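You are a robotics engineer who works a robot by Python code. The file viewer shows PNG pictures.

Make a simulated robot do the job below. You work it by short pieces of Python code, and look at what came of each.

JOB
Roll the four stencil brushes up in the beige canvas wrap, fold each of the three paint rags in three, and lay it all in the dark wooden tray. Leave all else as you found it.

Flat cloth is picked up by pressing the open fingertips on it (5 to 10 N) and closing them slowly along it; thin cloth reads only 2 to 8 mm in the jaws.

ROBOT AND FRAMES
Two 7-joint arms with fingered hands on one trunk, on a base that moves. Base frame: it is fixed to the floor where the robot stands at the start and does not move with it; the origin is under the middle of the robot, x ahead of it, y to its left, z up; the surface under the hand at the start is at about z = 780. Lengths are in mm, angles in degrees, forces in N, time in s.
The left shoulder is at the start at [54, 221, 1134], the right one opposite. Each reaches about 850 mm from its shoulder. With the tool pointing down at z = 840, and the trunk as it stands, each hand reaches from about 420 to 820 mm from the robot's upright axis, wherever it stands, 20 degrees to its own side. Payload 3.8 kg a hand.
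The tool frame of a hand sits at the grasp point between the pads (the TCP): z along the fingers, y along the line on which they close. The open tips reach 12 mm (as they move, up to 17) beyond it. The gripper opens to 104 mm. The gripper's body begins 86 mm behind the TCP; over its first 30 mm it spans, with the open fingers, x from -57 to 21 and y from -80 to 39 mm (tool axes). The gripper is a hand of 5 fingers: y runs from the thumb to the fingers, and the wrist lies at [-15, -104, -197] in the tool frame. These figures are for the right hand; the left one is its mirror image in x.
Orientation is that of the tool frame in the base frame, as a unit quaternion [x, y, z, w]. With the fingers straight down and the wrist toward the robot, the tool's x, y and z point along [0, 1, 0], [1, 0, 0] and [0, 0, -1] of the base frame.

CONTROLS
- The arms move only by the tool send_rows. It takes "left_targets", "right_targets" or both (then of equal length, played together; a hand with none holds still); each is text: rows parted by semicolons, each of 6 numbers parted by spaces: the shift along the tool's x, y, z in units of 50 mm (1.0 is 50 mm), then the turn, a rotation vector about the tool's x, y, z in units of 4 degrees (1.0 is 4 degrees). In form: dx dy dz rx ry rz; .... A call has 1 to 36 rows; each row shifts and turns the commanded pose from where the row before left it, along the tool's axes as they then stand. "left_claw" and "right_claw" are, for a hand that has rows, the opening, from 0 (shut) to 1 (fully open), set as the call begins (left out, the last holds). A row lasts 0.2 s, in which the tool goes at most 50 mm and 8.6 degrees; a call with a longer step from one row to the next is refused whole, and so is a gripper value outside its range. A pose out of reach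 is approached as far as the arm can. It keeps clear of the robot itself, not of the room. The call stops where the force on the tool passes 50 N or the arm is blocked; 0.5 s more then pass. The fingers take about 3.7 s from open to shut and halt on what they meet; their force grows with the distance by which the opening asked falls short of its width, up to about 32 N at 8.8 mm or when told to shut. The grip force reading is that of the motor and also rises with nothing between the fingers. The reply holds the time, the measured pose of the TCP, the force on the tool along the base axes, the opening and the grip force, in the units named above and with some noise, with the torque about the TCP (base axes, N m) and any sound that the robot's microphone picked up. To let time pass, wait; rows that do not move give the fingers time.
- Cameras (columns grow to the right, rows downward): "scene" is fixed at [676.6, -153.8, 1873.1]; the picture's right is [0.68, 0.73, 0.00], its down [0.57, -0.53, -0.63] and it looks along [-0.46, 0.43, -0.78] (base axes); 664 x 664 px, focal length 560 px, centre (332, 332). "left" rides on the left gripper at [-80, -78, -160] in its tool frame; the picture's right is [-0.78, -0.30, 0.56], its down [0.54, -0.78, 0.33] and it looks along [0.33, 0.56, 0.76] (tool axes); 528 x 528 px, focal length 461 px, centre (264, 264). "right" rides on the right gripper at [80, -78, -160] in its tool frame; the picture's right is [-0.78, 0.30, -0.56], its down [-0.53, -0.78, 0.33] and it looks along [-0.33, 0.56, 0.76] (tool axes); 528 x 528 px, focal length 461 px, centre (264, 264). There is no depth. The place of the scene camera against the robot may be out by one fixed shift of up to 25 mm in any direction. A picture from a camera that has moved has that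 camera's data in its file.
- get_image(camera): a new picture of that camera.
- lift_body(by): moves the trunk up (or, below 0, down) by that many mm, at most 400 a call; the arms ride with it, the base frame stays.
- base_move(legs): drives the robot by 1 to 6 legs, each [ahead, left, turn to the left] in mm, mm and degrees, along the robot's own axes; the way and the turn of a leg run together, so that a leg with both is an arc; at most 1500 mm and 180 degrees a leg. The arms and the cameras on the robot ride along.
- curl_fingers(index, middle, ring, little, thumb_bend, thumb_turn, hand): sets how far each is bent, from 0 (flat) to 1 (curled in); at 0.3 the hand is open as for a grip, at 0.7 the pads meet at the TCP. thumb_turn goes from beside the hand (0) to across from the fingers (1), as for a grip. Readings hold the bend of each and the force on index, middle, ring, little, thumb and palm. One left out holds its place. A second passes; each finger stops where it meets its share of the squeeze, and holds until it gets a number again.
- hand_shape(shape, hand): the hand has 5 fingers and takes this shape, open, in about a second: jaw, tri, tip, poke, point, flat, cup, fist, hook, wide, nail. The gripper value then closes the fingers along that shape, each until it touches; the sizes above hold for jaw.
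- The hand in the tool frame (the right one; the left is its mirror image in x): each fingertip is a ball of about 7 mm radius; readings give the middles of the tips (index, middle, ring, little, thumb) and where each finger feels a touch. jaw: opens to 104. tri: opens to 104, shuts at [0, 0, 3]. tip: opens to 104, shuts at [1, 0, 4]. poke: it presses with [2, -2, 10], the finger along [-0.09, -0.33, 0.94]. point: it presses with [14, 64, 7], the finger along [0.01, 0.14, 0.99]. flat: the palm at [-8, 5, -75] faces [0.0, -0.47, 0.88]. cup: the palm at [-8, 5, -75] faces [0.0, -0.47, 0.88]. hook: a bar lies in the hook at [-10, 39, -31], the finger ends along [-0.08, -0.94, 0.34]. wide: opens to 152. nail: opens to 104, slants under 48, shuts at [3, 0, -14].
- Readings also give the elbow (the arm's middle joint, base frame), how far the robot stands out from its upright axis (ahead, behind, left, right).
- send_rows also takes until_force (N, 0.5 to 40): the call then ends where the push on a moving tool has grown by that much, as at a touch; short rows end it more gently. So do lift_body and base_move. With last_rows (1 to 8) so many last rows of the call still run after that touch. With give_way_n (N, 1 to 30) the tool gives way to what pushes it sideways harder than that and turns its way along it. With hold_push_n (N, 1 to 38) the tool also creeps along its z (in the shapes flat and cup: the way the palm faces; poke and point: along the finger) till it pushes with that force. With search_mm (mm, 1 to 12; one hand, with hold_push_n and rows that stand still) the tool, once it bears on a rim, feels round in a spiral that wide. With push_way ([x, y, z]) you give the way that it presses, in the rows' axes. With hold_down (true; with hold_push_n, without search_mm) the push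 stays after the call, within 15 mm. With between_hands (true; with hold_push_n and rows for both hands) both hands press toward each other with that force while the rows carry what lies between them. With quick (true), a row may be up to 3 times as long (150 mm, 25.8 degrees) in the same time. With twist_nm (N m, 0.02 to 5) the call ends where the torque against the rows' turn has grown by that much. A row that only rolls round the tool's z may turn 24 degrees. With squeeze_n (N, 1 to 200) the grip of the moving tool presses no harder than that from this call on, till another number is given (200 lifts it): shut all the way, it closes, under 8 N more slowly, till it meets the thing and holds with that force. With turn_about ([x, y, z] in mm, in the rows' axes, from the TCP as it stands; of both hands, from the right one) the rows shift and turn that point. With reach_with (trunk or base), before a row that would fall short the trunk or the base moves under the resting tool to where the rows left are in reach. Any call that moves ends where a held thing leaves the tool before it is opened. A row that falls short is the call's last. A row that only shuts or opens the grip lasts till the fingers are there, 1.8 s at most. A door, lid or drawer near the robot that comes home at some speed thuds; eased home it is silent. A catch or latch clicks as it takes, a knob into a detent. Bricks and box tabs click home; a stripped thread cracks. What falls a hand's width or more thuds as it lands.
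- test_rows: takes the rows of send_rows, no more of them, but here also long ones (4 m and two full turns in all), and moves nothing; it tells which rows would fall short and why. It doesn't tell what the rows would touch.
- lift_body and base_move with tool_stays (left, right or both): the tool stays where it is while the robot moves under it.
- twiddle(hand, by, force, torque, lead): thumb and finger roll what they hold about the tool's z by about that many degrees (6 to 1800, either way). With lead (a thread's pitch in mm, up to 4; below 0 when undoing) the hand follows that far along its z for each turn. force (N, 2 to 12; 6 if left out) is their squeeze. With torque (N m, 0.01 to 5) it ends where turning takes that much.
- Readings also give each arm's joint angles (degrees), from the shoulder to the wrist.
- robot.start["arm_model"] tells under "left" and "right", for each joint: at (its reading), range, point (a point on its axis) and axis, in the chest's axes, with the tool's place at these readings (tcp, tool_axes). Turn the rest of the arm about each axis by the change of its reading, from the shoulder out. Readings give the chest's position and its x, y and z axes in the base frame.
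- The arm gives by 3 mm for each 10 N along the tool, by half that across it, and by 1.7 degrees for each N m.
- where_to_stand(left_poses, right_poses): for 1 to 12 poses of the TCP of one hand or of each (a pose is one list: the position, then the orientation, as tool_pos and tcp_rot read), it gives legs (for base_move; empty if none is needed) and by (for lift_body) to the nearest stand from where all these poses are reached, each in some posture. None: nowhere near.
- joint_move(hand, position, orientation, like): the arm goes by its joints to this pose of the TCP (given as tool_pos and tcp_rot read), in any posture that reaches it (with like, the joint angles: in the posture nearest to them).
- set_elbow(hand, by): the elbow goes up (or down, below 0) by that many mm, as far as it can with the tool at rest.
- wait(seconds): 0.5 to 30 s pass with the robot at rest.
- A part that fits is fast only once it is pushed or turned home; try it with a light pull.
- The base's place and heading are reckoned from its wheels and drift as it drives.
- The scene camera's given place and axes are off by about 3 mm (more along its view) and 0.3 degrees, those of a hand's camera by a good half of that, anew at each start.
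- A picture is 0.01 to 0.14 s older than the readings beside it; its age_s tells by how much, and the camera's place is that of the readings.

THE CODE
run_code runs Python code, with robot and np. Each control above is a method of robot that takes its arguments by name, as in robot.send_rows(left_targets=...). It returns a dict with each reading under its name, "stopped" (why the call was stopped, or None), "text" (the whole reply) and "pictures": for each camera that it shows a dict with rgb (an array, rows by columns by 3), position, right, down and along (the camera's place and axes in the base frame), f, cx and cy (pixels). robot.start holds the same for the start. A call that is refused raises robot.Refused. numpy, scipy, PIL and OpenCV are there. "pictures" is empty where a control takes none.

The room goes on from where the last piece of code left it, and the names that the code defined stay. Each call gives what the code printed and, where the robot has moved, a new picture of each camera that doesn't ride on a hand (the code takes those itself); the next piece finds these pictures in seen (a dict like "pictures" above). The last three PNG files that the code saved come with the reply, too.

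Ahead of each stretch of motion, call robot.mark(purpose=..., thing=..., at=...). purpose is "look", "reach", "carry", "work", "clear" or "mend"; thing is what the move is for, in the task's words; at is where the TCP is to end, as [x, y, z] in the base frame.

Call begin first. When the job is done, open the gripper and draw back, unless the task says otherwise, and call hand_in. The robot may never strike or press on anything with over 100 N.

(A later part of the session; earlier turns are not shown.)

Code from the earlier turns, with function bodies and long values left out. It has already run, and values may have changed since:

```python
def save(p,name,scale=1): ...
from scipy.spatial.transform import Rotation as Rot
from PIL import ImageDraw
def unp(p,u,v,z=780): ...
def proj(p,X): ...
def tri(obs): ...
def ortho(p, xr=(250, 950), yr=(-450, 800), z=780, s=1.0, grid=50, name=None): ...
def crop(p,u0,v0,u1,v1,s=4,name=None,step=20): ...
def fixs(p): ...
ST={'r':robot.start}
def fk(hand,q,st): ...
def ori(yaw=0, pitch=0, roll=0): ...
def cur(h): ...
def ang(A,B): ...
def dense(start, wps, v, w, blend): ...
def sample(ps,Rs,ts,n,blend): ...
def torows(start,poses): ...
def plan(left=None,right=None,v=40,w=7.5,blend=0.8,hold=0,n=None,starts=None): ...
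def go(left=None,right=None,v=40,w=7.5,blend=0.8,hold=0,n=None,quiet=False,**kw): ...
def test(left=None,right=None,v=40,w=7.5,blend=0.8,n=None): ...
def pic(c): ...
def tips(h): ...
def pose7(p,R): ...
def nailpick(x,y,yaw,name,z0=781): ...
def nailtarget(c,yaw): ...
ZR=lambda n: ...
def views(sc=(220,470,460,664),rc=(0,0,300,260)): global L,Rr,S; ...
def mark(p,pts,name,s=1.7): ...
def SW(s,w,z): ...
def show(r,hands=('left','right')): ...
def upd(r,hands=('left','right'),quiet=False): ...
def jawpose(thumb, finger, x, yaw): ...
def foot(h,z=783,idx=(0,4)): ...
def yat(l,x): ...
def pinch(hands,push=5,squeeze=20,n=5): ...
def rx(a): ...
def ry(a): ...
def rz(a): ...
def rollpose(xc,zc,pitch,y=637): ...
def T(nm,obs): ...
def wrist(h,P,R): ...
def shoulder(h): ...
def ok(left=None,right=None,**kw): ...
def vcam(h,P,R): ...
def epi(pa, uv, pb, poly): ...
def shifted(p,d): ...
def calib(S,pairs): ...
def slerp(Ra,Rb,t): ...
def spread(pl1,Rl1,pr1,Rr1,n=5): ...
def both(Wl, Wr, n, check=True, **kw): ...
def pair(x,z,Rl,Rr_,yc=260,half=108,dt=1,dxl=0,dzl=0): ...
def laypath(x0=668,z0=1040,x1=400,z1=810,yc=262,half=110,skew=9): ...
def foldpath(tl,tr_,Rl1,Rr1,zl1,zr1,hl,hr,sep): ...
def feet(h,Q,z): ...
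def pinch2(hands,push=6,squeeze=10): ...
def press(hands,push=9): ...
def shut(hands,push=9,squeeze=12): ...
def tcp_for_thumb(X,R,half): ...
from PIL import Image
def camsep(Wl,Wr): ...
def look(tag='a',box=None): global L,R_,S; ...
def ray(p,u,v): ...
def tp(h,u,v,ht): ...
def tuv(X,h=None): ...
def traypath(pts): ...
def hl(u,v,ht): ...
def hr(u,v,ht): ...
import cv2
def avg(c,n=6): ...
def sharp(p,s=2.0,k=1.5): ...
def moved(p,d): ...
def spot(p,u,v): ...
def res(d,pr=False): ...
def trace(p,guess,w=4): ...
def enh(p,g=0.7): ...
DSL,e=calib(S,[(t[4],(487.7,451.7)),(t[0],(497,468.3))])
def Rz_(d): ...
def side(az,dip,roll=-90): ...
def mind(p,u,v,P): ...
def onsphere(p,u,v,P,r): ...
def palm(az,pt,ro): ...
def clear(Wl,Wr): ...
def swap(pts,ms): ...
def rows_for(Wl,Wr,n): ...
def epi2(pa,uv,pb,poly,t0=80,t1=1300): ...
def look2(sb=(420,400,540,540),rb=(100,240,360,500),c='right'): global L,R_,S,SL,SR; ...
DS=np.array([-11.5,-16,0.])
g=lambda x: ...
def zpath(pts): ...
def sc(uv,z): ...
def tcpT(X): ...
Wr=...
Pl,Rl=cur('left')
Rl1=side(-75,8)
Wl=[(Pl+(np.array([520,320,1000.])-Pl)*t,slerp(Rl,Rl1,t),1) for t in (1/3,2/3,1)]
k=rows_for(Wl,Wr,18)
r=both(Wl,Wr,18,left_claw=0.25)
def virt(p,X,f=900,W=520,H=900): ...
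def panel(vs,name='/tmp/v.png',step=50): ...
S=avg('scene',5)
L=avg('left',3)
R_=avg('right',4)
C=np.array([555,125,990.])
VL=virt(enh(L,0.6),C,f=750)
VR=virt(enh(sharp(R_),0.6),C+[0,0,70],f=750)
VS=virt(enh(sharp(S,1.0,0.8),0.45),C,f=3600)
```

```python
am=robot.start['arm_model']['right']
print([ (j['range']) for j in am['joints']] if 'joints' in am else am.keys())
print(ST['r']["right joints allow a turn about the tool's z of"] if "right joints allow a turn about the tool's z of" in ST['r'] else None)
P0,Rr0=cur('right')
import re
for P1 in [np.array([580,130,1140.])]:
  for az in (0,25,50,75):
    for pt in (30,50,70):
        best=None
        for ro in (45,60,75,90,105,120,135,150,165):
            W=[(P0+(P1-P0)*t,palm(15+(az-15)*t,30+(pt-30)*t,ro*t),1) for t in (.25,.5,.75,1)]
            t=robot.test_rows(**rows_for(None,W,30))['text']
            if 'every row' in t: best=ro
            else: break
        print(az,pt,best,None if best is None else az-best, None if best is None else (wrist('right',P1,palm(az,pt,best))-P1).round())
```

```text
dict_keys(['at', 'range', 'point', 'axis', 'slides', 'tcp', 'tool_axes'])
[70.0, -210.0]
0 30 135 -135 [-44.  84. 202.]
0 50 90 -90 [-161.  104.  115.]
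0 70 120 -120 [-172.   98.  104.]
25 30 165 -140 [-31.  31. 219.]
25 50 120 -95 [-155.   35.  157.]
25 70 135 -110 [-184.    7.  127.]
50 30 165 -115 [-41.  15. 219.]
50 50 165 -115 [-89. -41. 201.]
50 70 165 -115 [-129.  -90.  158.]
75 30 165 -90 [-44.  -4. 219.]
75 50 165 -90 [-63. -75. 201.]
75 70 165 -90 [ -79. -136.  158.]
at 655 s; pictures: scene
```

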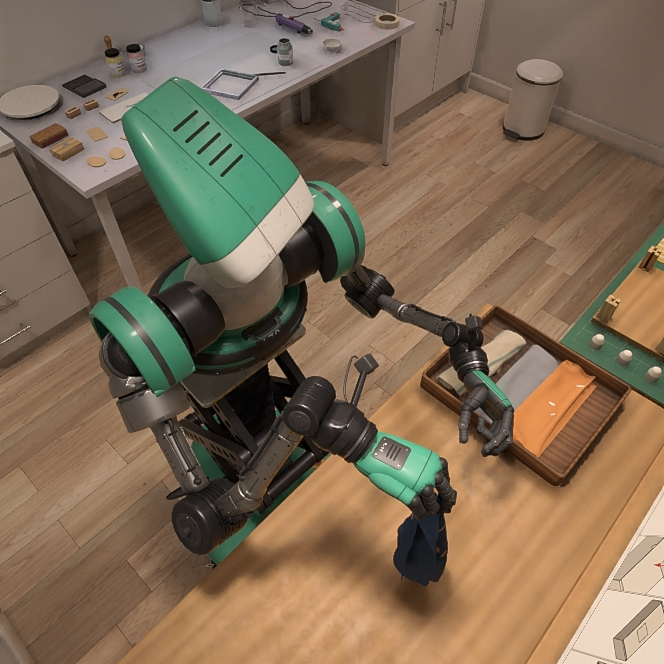

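```python
for h in ('left','right'):
    am=robot.start['arm_model'][h]
    for k_2 in ('at','range','point','axis','tcp','tool_axes'): print(h,k_2,np.round(am[k_2],2).tolist())
P1=np.array([570,130,1140.])
W=[(P0+(P1-P0)*t,palm(15+(20-15)*t,30,130*t),1) for t in (.25,.5,.75,1)]
print(robot.test_rows(**rows_for(None,W,24)))
```

```text
left at [-1.25, 39.93, 26.43, 136.93, 45.75, -93.44, 13.92]
left range [[-66.0, 170.0], [-23.0, 147.0], [-147.0, 147.0], [2.0, 144.0], [-164.0, 164.0], [-115.0, 115.0], [-172.0, 172.0]]
left point [[39.7, 152.0, 0.2], [39.7, 221.0, 0.2], [38.2, 277.2, -66.9], [61.5, 418.5, -215.7], [146.5, 414.1, -147.6], [286.5, 361.5, 17.8], [326.3, 361.6, -20.2]]
left axis [[0.0, -1.0, -0.0], [1.0, 0.0, -0.02], [0.02, -0.64, 0.77], [0.43, -0.69, -0.58], [-0.63, 0.24, -0.74], [-0.16, -0.97, -0.17], [-0.72, -0.0, 0.69]]
left tcp [421.4, 346.8, -160.0]
left tool_axes [[-0.0, 1.0, -0.0], [0.99, 0.0, 0.16], [0.16, -0.0, -0.99]]
right at [87.14, 14.29, -64.44, 85.65, 42.32, -93.61, 58.85]
right range [[-66.0, 170.0], [-23.0, 147.0], [-147.0, 147.0], [2.0, 144.0], [-164.0, 164.0], [-115.0, 115.0], [-172.0, 172.0]]
right point [[39.7, -152.2, 0.2], [39.7, -221.2, 0.2], [124.5, -242.8, -4.0], [329.5, -267.4, -1.4], [390.8, -187.1, 39.8], [461.3, 3.1, 132.4], [500.9, 2.9, 94.2]]
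right axis [[0.0, -1.0, -0.0], [-0.05, 0.0, -1.0], [0.97, -0.25, -0.05], [-0.06, -0.42, 0.91], [0.32, 0.85, 0.42], [0.59, -0.52, 0.62], [0.72, -0.0, -0.69]]
right tcp [595.6, 17.5, -46.0]
right tool_axes [[0.0, 1.0, -0.0], [0.99, -0.0, 0.16], [0.16, -0.0, -0.99]]
{'stopped': None, 'text': 'every row is in reach\nright fingertips at the last pose, as now bent (base frame): [[579.0, 127.0, 1140.0], [566.0, 132.0, 1132.0], [519.0, 132.0, 1188.0], [507.0, 137.0, 1189.0], [574.0, 139.0, 1139.0]]', 'every row is in reach': '', 'right fingertips at the last pose, as now bent (base frame)': [[579.0, 127.0, 1140.0], [566.0, 132.0, 1132.0], [519.0, 132.0, 1188.0], [507.0, 137.0, 1189.0], [574.0, 139.0, 1139.0]], 'pictures': {}}
at 655 s; pictures: scene
```

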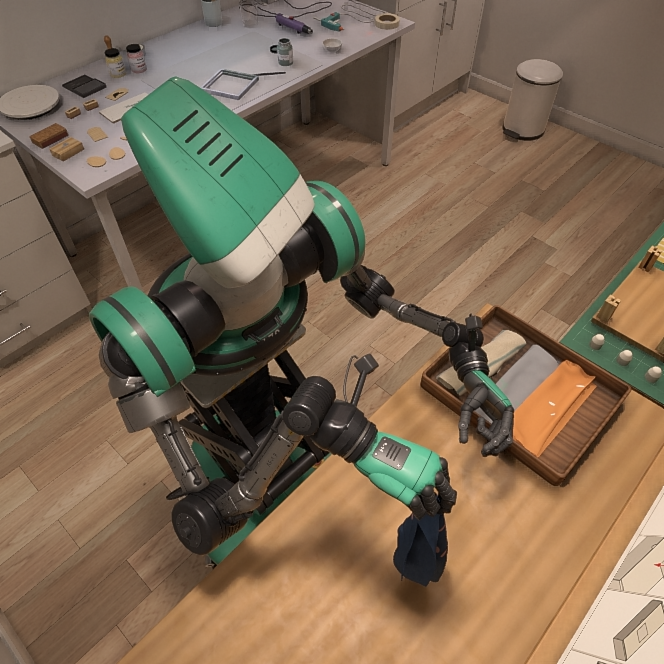

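```python
P1=np.array([570,140,1140.])
W=[(P0+(P1-P0)*t,palm(15+(25-15)*t,30,150*t),1) for t in (.25,.5,.75,1)]
k=rows_for(None,W,21)
print(robot.test_rows(**k)['text'][:60])
robot.mark(purpose='work',thing='blue paint rag',at=P1.tolist())
r=upd(robot.send_rows(**k))
print(r['right_elbow'],r['right_joint angles'])
robot.wait(seconds=0.6)
def views(C,fl=750,fr=750,fs=3600,dr=(0,0,70)):
    global S,L,R_,VL,VR,VS
    S=avg('scene',5); L=avg('left',3); R_=avg('right',4); C=np.array(C,float)
    VL=virt(enh(L,0.6),C,f=fl); VR=virt(enh(sharp(R_),0.6),C+dr,f=fr); VS=virt(enh(sharp(S,1.0,0.8),0.45),C,f=fs)
    panel([VL,VR,VS])
views([565,140,990])
```

```text
every row is in reach
right fingertips at the last pose, as 
t 660.2 stopped: None
  left [520.0, 320.5, 1001.5] y [0.97 0.26 0.01] z [ 0.26 -0.96 -0.14] F [-0.2, -0.1, 0.4] open 26.5 grip 0.0
  right [570.4, 139.2, 1139.8] y [-0.47 -0.77 -0.44] z [ 0.46  0.21 -0.86] F [0.0, 0.4, -0.1] open 0.0 grip 12.5
[266.9, -25.1, 1329.9] [143.0, 5.1, -124.3, 63.2, 125.3, -98.2, 172.6]
at 665 s; pictures: scene, v.png
```

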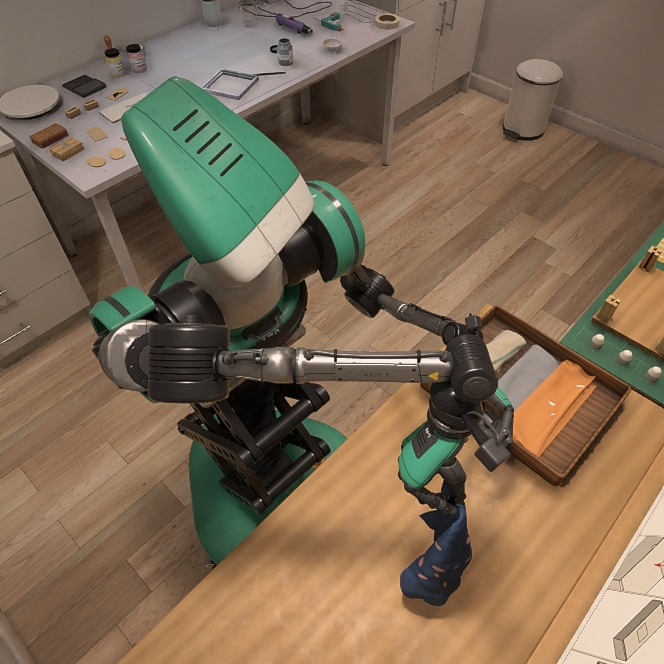

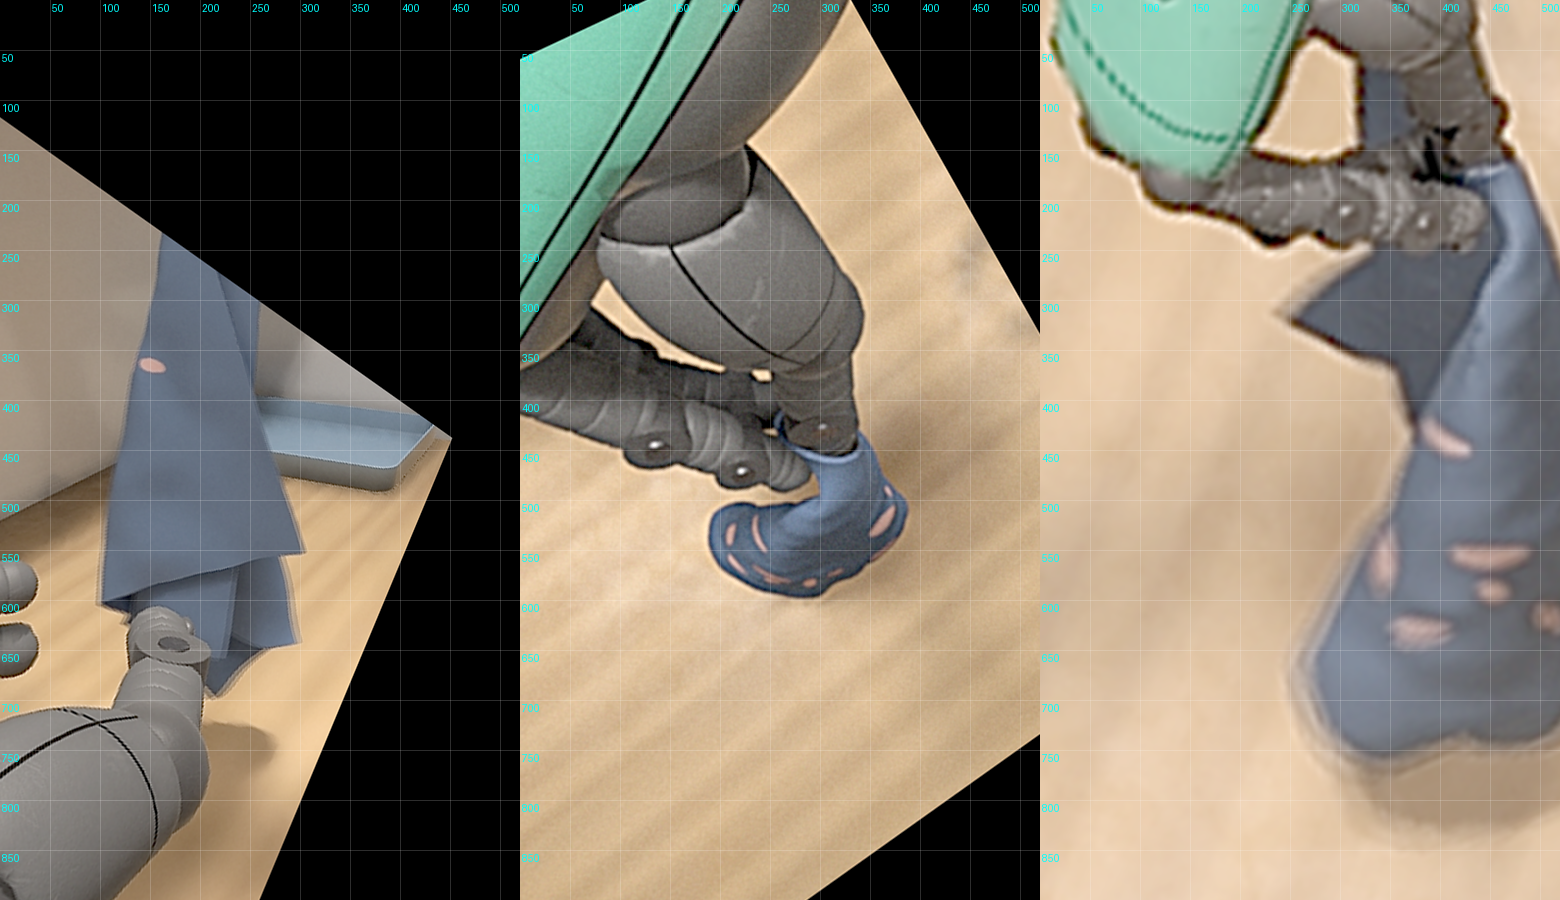

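```python
import time
time.sleep(2)
views([565,140,990],fl=1100,fs=3000)
S1,L1,VL1,VS1=S,L,VL,VS
print(tips('right'),tips('left'))
print(VL['position'],VL['along'])
```

```text
[[ 578.6  133.6 1137.3]
 [ 566.5  145.9 1135.1]
 [ 523.4  144.2 1192.8]
 [ 512.7  151.3 1194.6]
 [ 578.   144.9 1140.8]] [[ 540.8  320.7 1009.7]
 [ 539.1  323.2  992. ]
 [ 498.1  376.   984.2]
 [ 496.2  381.9  974. ]
 [ 500.3  312.5 1000.7]]
[ 405.8  442.3 1102.3] [ 0.44266439 -0.84056184 -0.31225635]
at 665 s; pictures: v.png
```

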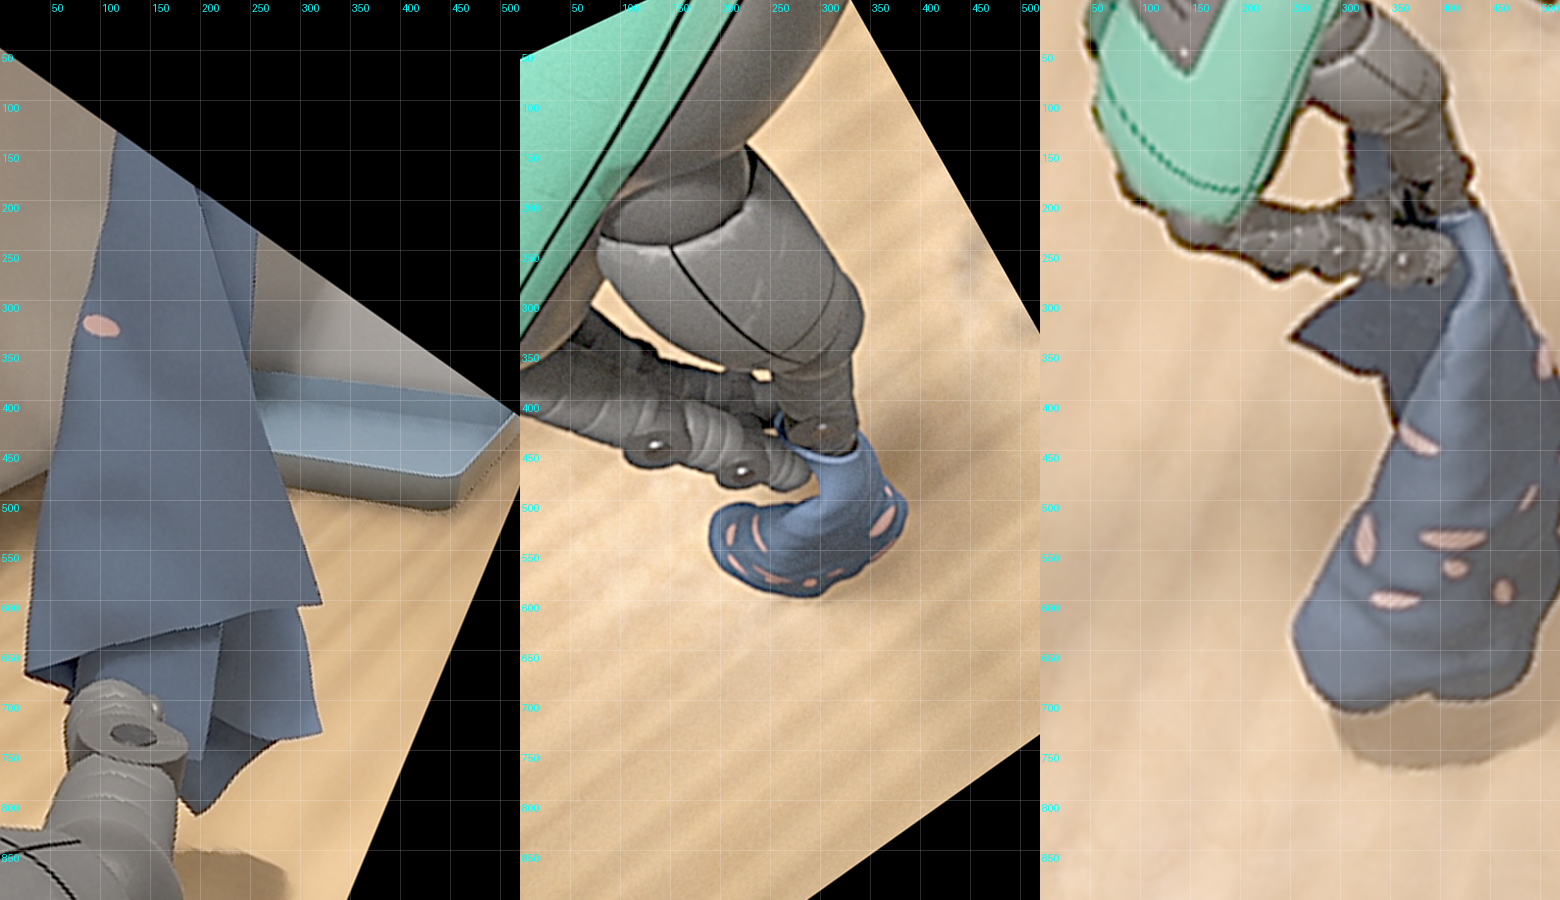

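```python
PR=np.array([574,141,1138.])
for t in range(300,420,15):
    X=VL1['position']+t*ray(VL1,321,603)/np.linalg.norm(ray(VL1,321,603))
    print(t,X.round(),round(np.linalg.norm(X-PR)),proj(shifted(VS1,DS),X).round())
print(proj(shifted(VS1,DS),tips('right')).round())
VS2=virt(enh(sharp(S1,1.0,0.8),0.5),[555,170,1000],f=4200,W=900,H=900)
im=crop(VS2,0,0,900,900,s=1,step=50); d=ImageDraw.Draw(im)
for X in list(tips('right')[[0,1,4]]):
    u,v=proj(shifted(VS2,DS),X); d.ellipse([u-4,v-4,u+4,v+4],outline=(255,0,0))
for t in range(300,420,15):
    X=VL1['position']+t*ray(VL1,321,603)/np.linalg.norm(ray(VL1,321,603)); u,v=proj(shifted(VS2,DS),X); d.text((u,v),'x%d'%t,fill=(255,255,0))
im.save('/tmp/c1.png')
```

```text
300 [517. 197. 970.] 186 [246. 240.]
315 [522. 184. 964.] 187 [246. 285.]
330 [528. 172. 957.] 189 [247. 330.]
345 [533. 160. 951.] 193 [247. 375.]
360 [539. 148. 944.] 197 [248. 420.]
375 [544. 135. 937.] 203 [248. 465.]
390 [550. 123. 931.] 209 [249. 510.]
405 [555. 111. 924.] 217 [249. 554.]
[[360. 265.]
 [336. 214.]
 [184.  63.]
 [157.  22.]
 [375. 224.]]
at 665 s; pictures: c1.png
```

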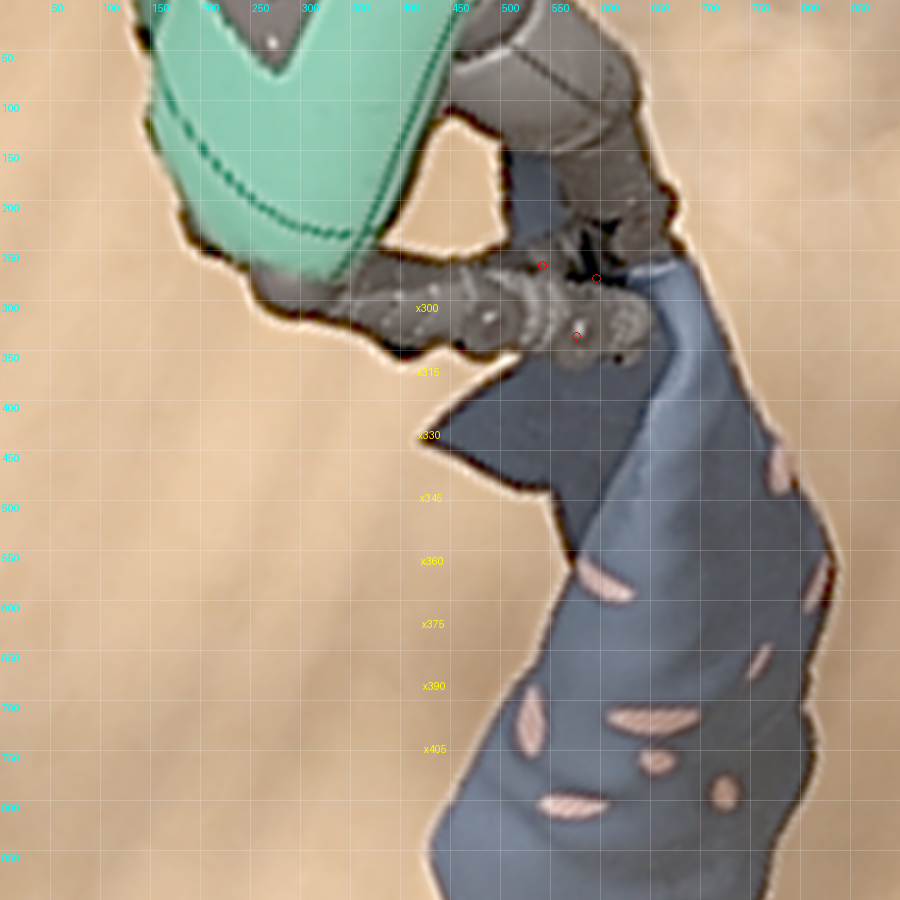

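```python
Pl,Rl=cur('left')
def lpath(al,dip,Pe,back=70,roll=-90):
    Re=side(al,dip,roll); Pp=np.array(Pe,float)-back*Re[:,2]
    mid=(Pl+Pp)/2+np.array([-25,0,0])
    return [(mid,slerp(Rl,Re,.55),1),(Pp,Re,1),(np.array(Pe,float),Re,.6)]
for dip in (8,25,40):
    for al in (-20,-5,10,25):
        W=lpath(al,dip,[540,175,968]); t=robot.test_rows(**rows_for(W,None,24))['text']
        print(dip,al,t.split('\n')[0][:150],wrist('left',*W[1][:2]).round())
```

```text
8 -20 every row is in reach [254. 168. 990.]
8 -5 every row is in reach [265.  95. 990.]
8 10 left hand would fall short: row 19 (row 19: the arm would meet the robot's body; short by 6.0 mm and 2.0 degrees; another posture of the arm reaches t [296.  26. 990.]
8 25 left hand would fall short: row 16, 17, 18, 19 (row 16: the arm would meet the robot's body; short by 8.0 mm and 4.0 degrees; no clear posture reaches [342. -32. 990.]
25 -20 every row is in reach [ 271.  162. 1067.]
25 -5 every row is in reach [ 284.   93. 1067.]
25 10 left hand would fall short: row 17, 18, 19 (row 17: the arm would meet the robot's body; short by 6.0 mm and 3.0 degrees; the last pose is in reach wi [ 314.   29. 1067.]
25 25 left hand would fall short: row 15, 16, 17, 18, 19 (row 15: the arm would meet the robot's body; short by 9.0 mm and 5.0 degrees; the last pose is in  [ 359.  -24. 1067.]
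40 -20 every row is in reach [ 303.  151. 1128.]
40 -5 left hand would fall short: row 18, 19 (row 18: the arm would meet the robot's body; short by 7.0 mm and 4.0 degrees; another posture of the arm reach [ 318.   90. 1128.]
40 10 left hand would fall short: row 15, 16, 17, 18, 19 (row 15: the arm would meet the robot's body; short by 4.0 mm and 2.0 degrees; another posture of t [ 347.   35. 1128.]
40 25 left hand would fall short: row 14, 15, 16, 17, 18, 19 (row 14: the arm would meet the robot's body; short by 9.0 mm and 5.0 degrees; another posture  [ 390.  -10. 1128.]
at 665 s; pictures: scene
```

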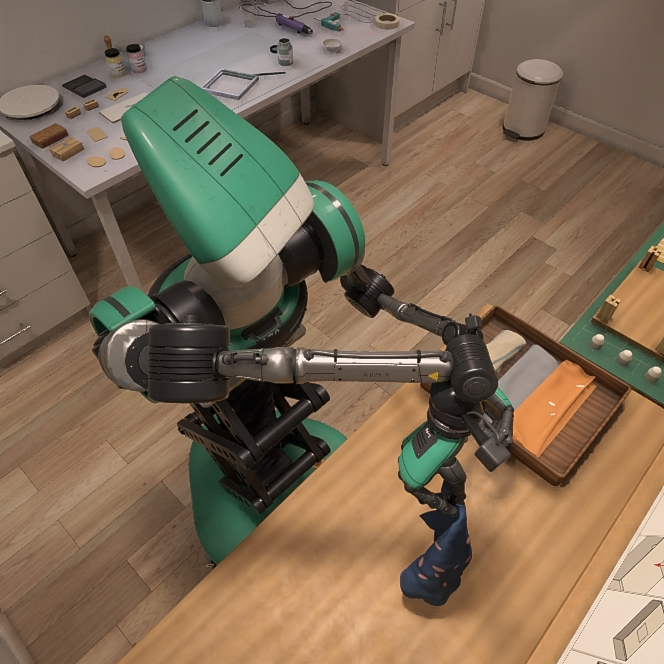

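```python
Re=side(-10,15); Pp=np.array([478,172,985.])
W=[(np.array([480,255,995.]),slerp(Rl,Re,.55),1),(Pp,Re,1)]
k=rows_for(W,None,12); print(robot.test_rows(**k)['text'][:60])
robot.mark(purpose='reach',thing='blue paint rag',at=[540,175,968])
r=upd(robot.send_rows(**k,left_claw=0.3)); print(r['left_elbow'],r['left_joint angles'])
views([550,160,975],fl=800,fs=3000)
S2,L2,VL2,VS2=S,L,VL,VS
print(tips('left'))
```

```text
every row is in reach
left fingertips at the last pose, as n
t 670.8 stopped: None
  left [477.7, 170.9, 984.3] y [ 0.18  0.98 -0.  ] z [ 0.95 -0.17 -0.26] F [-0.7, 0.2, 0.3] open 31.8 grip 0.0
  right [570.1, 139.6, 1140.0] y [-0.47 -0.77 -0.43] z [ 0.45  0.21 -0.87] F [-0.2, 0.2, 0.2] open 0.0 grip 12.3
[177.9, 384.2, 876.9] [32.5, -1.7, -63.4, 110.5, -62.0, -106.7, 142.0]
[[487.2 192.2 991.7]
 [482.6 193.  974.7]
 [416.6 175.  974.4]
 [409.2 175.9 964.9]
 [476.3 146.8 983. ]]
at 671 s; pictures: scene, v.png
```

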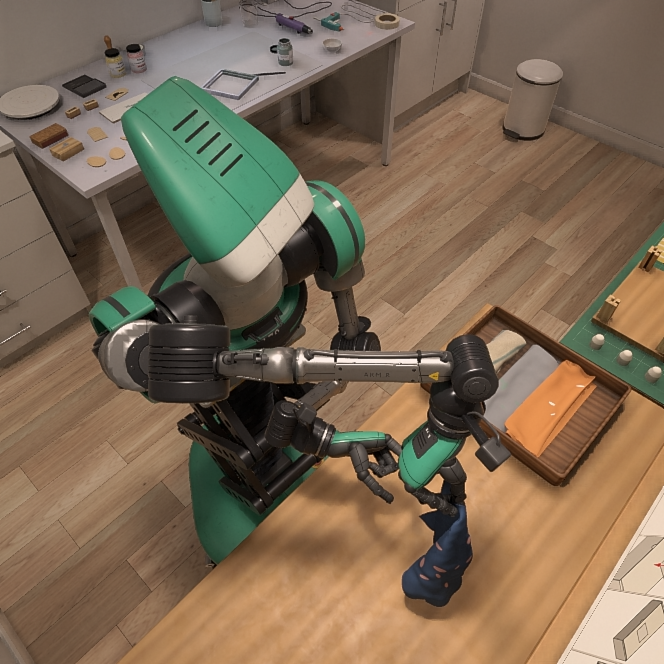

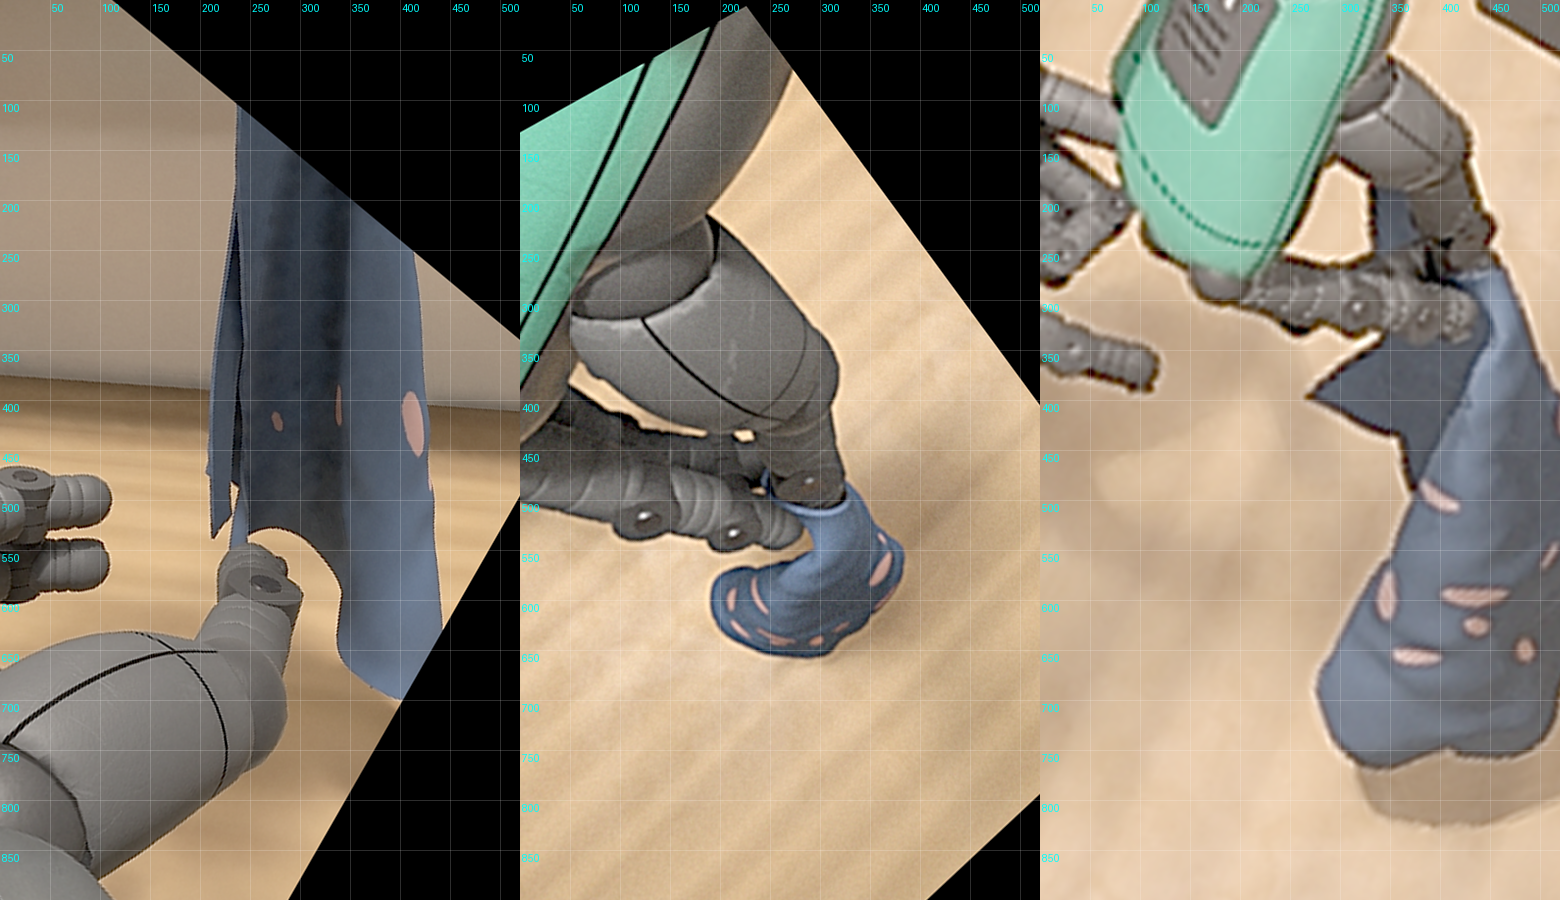

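```python
B=T('B',[(VL1,321,603),(VL2,213,538)])
print(np.linalg.norm(B-PR))
VZ=virt(enh(L2,0.55),B+[0,0,20],f=2000,W=800,H=900)
im=crop(VZ,0,0,800,900,s=1,step=50); d=ImageDraw.Draw(im)
for nm,uv in [('B',(321,603)),('D',(207,758)),('lo',(25,672)),('e',(258,400))]:
    for t in range(290,440,10):
        dd=ray(VL1,*uv); X=VL1['position']+t*dd/np.linalg.norm(dd); u,v=proj(VZ,X); d.ellipse([u-1.5,v-1.5,u+1.5,v+1.5],fill=(255,0,0))
        if t%50==0: d.text((u,v),nm+str(t),fill=(255,255,0))
im.save('/tmp/c1.png')
for X in [B]: print(proj(shifted(VS2,DS),X))
```

```text
B [528. 170. 956.] [[1.3, 2.4], [0.7, -2.6]]
190.3403466951555
[264.10463924 391.52846139]
at 671 s; pictures: c1.png
```

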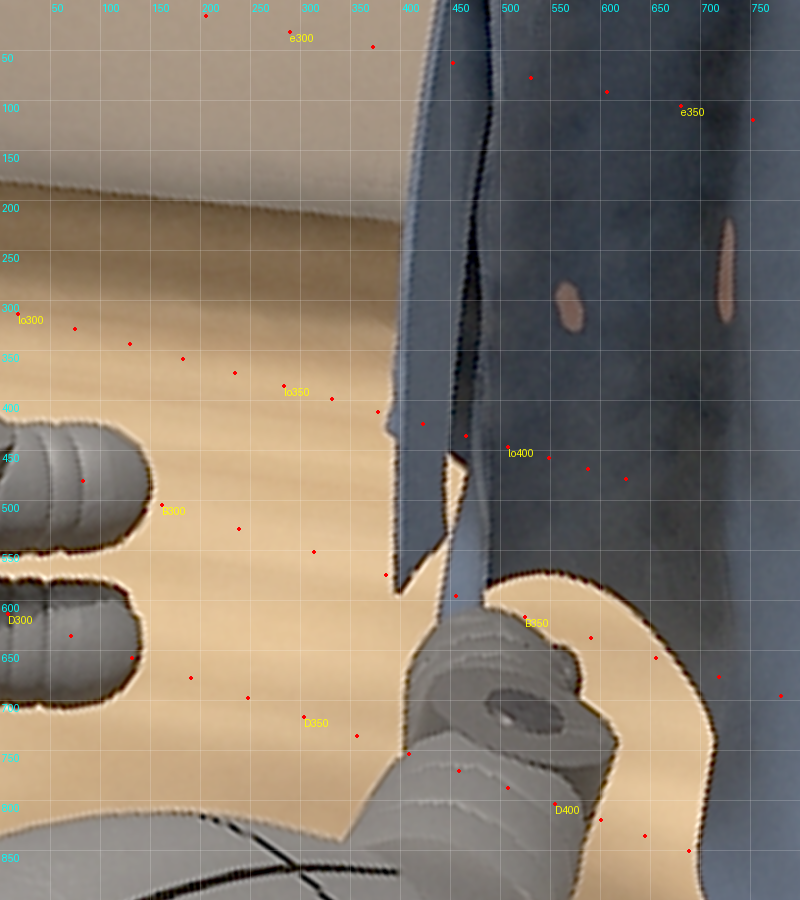

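```python
Pe=np.array([540.5,170,967.])
robot.mark(purpose='reach',thing='blue paint rag',at=Pe.tolist())
r=go(left=[(Pe,Re)],n=5,left_claw=0.18)
views([545,168,970],fl=1600,fs=3000)
print(tips('left'),r['left_joint angles'])
```

```text
t 672.7 stopped: None
  left [540.7, 169.7, 967.5] y [ 0.17  0.98 -0.  ] z [ 0.95 -0.17 -0.26] F [-0.6, 0.1, 0.1] open 19.0 grip 0.1
[[549.4 184.7 974.8]
 [545.1 185.6 957.1]
 [480.3 173.2 957.2]
 [470.7 173.9 947.4]
 [540.6 153.1 967.3]] [39.1, -1.4, -60.2, 99.7, -54.0, -101.4, 148.3]
at 673 s; pictures: scene, v.png
```

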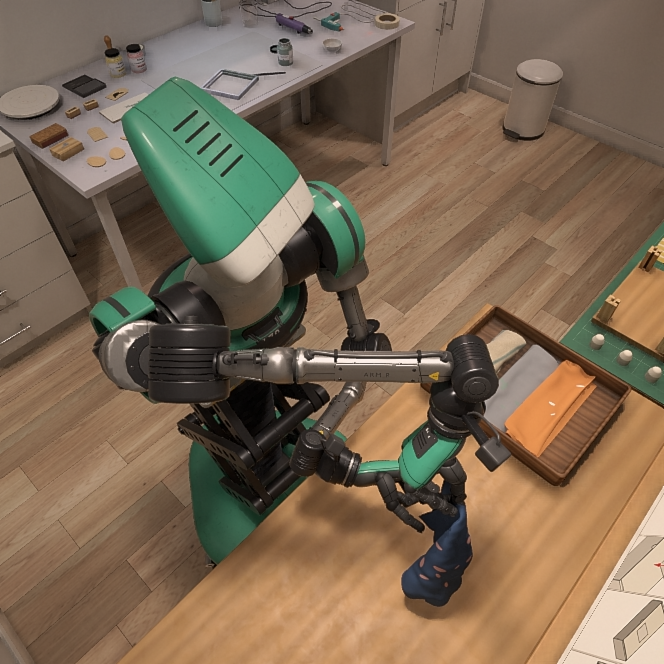

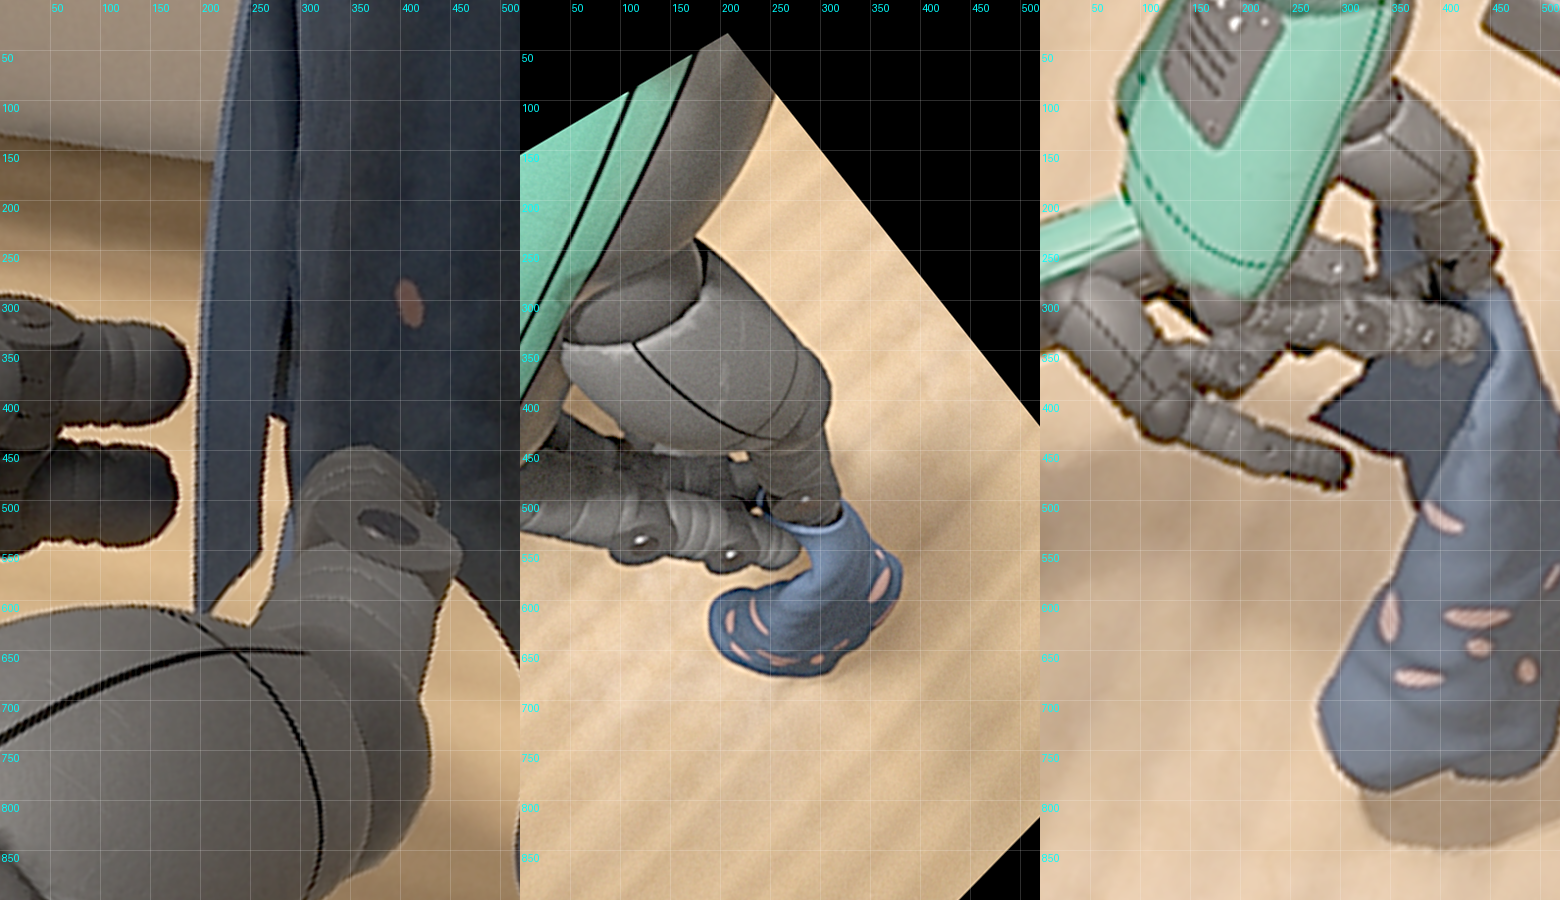

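```python
B=T('B',[(VL1,321,603),(VL2,213,538),(VL,197,613)])
Pl,Rl=cur('left'); print('corner in tool',((B-Pl)@Rl).round(1))
print(proj(shifted(VS,DSL),tips('left')[4]).round(), proj(shifted(VS,DSL),B).round())
d_=(B-Pl)@Rl
Pe2=Pl+Rl@np.array([d_[0]-15,d_[1]*0.5,d_[2]+10.5]); print(Pe2-Pl)
r=go(left=[(Pe2,Rl)],n=2,hold=4,left_claw=0,squeeze_n=12)
views([545,168,970],fl=1600,fs=3000)
print(tips('left'),r['left_finger forces'])
```

```text
B [528. 170. 956.] [[0.5, 1.5], [0.7, -3.7], [-1.0, 6.0]]
corner in tool [14.4 -1.4 -9. ]
[259. 470.] [247. 423.]
[ 1.44856589 -0.99172508  0.21074029]
t 675.8 stopped: None
  left [542.3, 169.2, 968.2] y [ 0.17  0.98 -0.  ] z [ 0.95 -0.17 -0.26] F [-0.71, 0.4, 0.09] open 0.0 grip 12.0
[[550.3 172.9 975.3]
 [543.9 169.1 958.7]
 [473.8 176.  960.1]
 [464.7 178.2 950.5]
 [545.5 162.3 968.2]] [0.1, 0.0, 0.1, 0.0, 0.0, 0.1]
at 676 s; pictures: scene, v.png
```

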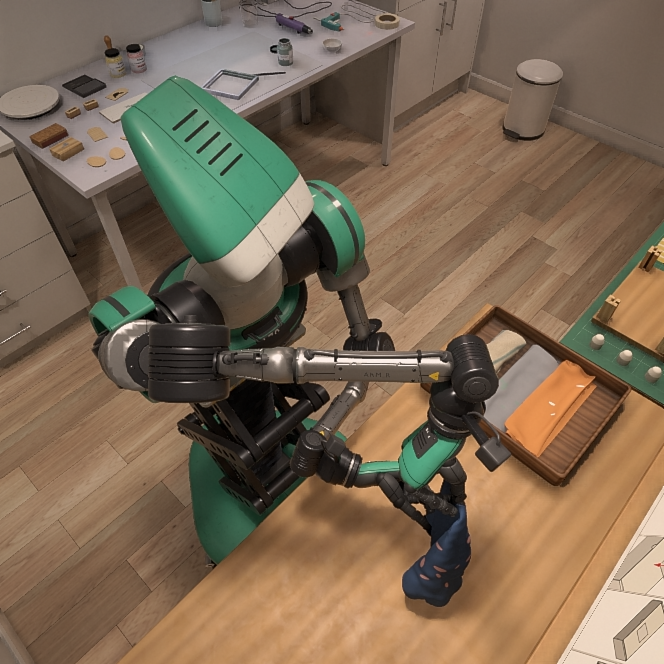

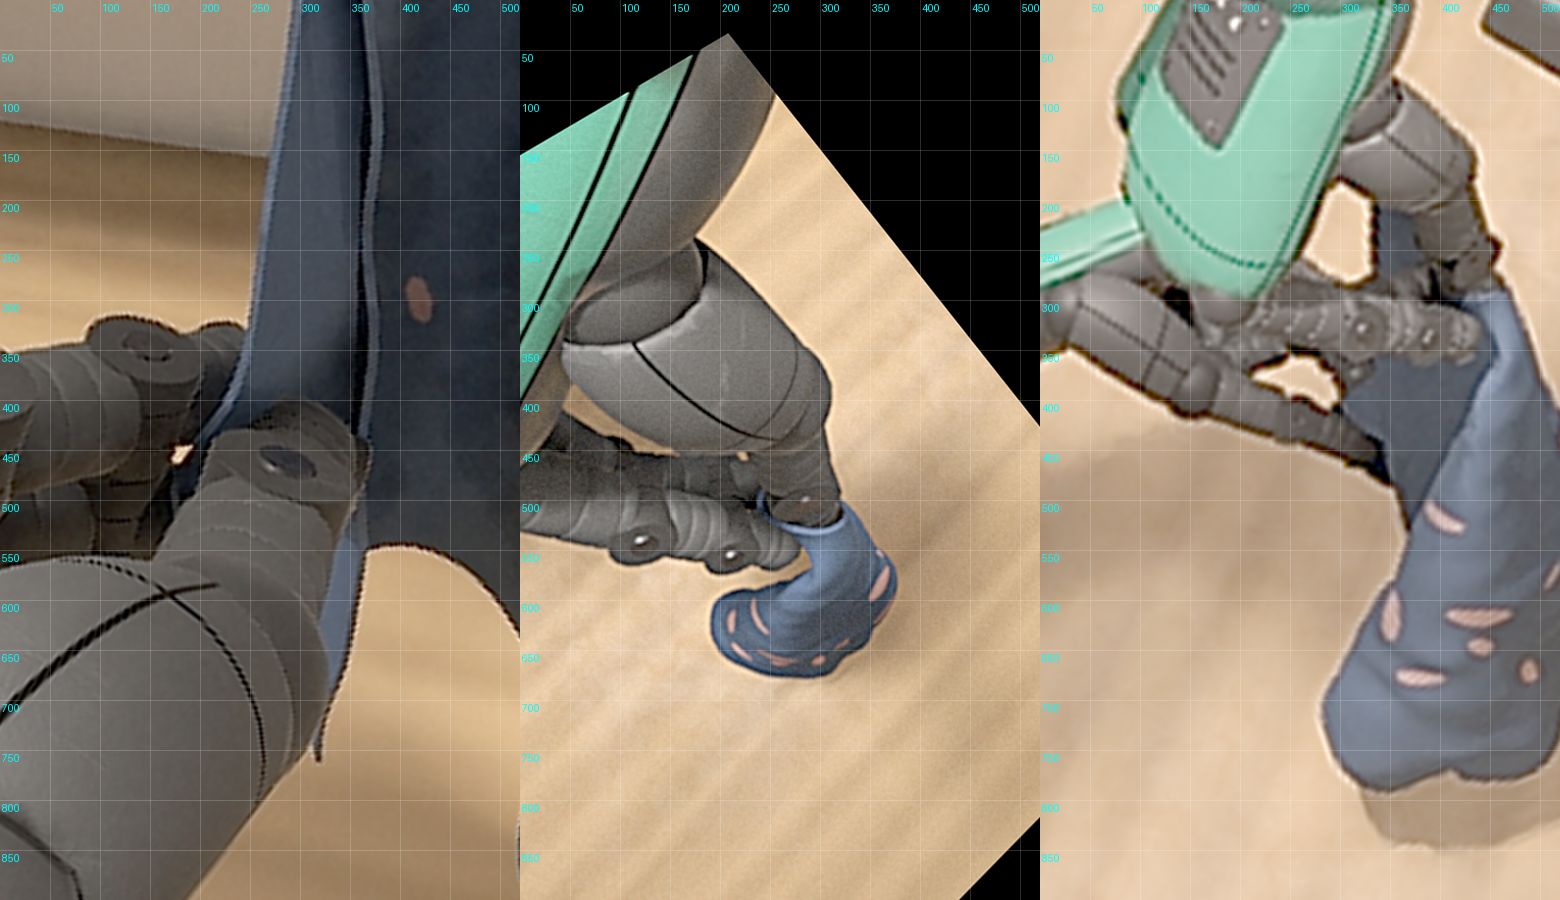

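```python
(pl,Rl),(pr,Rr_)=cur('left'),cur('right'); print(np.linalg.norm(pl-pr))
Wl,Wr=spread(np.array([560,300,1100.]),ori(-16,12),np.array([560,130,1100.]),ori(8,12),n=6)
for a,b in zip(Wl,Wr): print(a[0].round(),b[0].round(),wrist('left',*a).round(),wrist('right',*b).round())
print(clear(Wl,Wr))
print(robot.test_rows(**rows_for(Wl,Wr,26))['text'][:500])
```

```text
176.46923244577232
[544. 195. 982.] [ 570.  134. 1141.] [ 328.  163. 1028.] [ 494.  189. 1344.]
[ 546.  222. 1000.] [ 569.  127. 1138.] [ 332.  224. 1064.] [ 468.  179. 1331.]
[ 549.  249. 1024.] [ 567.  121. 1130.] [ 346.  278. 1112.] [ 445.  159. 1313.]
[ 553.  271. 1051.] [ 564.  119. 1119.] [ 369.  320. 1166.] [ 427.  136. 1294.]
[ 557.  287. 1077.] [ 562.  122. 1108.] [ 396.  344. 1221.] [ 419.  114. 1279.]
[ 560.  300. 1100.] [ 560.  130. 1100.] [ 427.  354. 1271.] [ 421.   95. 1271.]
[(144, 7, 3), (154, 7, 3), (130, 7, 4), (123, 7, 4), (78, 7, 7), (60, 7, 7)]
every row is in reach
left fingertips at the last pose, as now bent (base frame): [[563.0, 290.0, 1096.0], [564.0, 308.0, 1096.0], [549.0, 329.0, 1163.0], [552.0, 341.0, 1169.0], [555.0, 301.0, 1095.0]]
right fingertips at the last pose, as now bent (base frame): [[562.0, 139.0, 1097.0], [561.0, 122.0, 1096.0], [546.0, 103.0, 1164.0], [545.0, 90.0, 1168.0], [553.0, 132.0, 1095.0]]
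at 676 s; pictures: scene
```

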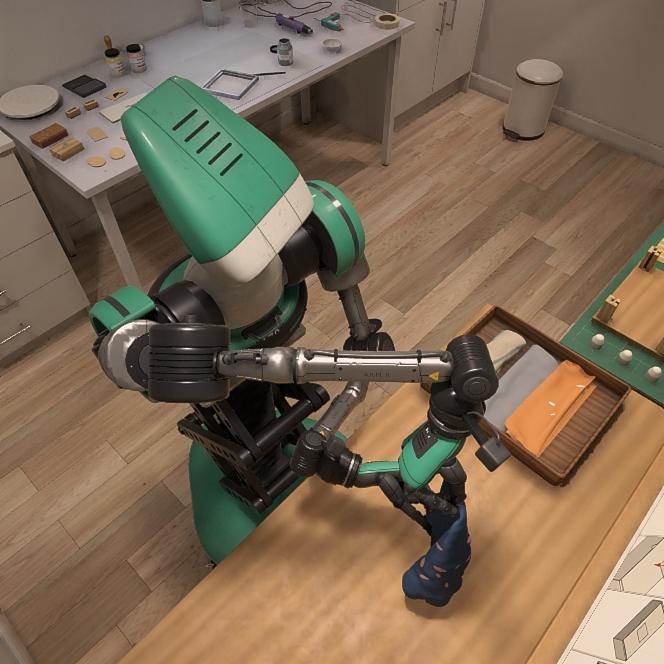

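```python
Wl,Wr=spread(np.array([560,300,1100.]),ori(-26,14),np.array([560,130,1100.]),ori(24,14),n=6)
print(clear(Wl,Wr))
robot.mark(purpose='work',thing='blue paint rag',at=[560,300,1100])
r=both(Wl,Wr,24)
if r:
    print(r['left_joint angles'],r['right_joint angles'],r['left_elbow'],r['right_elbow'])
    time.sleep(1.5)
    views([560,195,990],fl=600,fr=600,fs=1700,dr=(0,0,30))
    Image.fromarray(np.hstack([enh(L,.7)['rgb'],enh(R_,.7)['rgb']])).resize((1584,792),Image.LANCZOS).save('/tmp/h.png')
```

```text
[(148, 7, 3), (164, 7, 4), (142, 7, 4), (143, 7, 7), (106, 7, 7), (122, 7, 7)]
t 681.1 stopped: None
  left [559.9, 300.5, 1100.7] y [ 0.87 -0.42  0.24] z [ 0.22 -0.11 -0.97] F [-0.8, 0.0, 0.4] open 0.0 grip 11.4
  right [559.4, 130.1, 1099.9] y [0.89 0.39 0.24] z [ 0.22  0.1  -0.97] F [-0.1, 0.5, 0.1] open 0.0 grip 12.1
[79.1, 42.0, -43.8, 109.6, 59.1, -81.0, 28.3] [142.7, 42.2, -119.5, 108.3, 84.2, -43.0, 49.6] [274.1, 599.0, 1080.2] [223.0, -200.0, 1289.0]
at 682 s; pictures: scene, v.png, h.png
```

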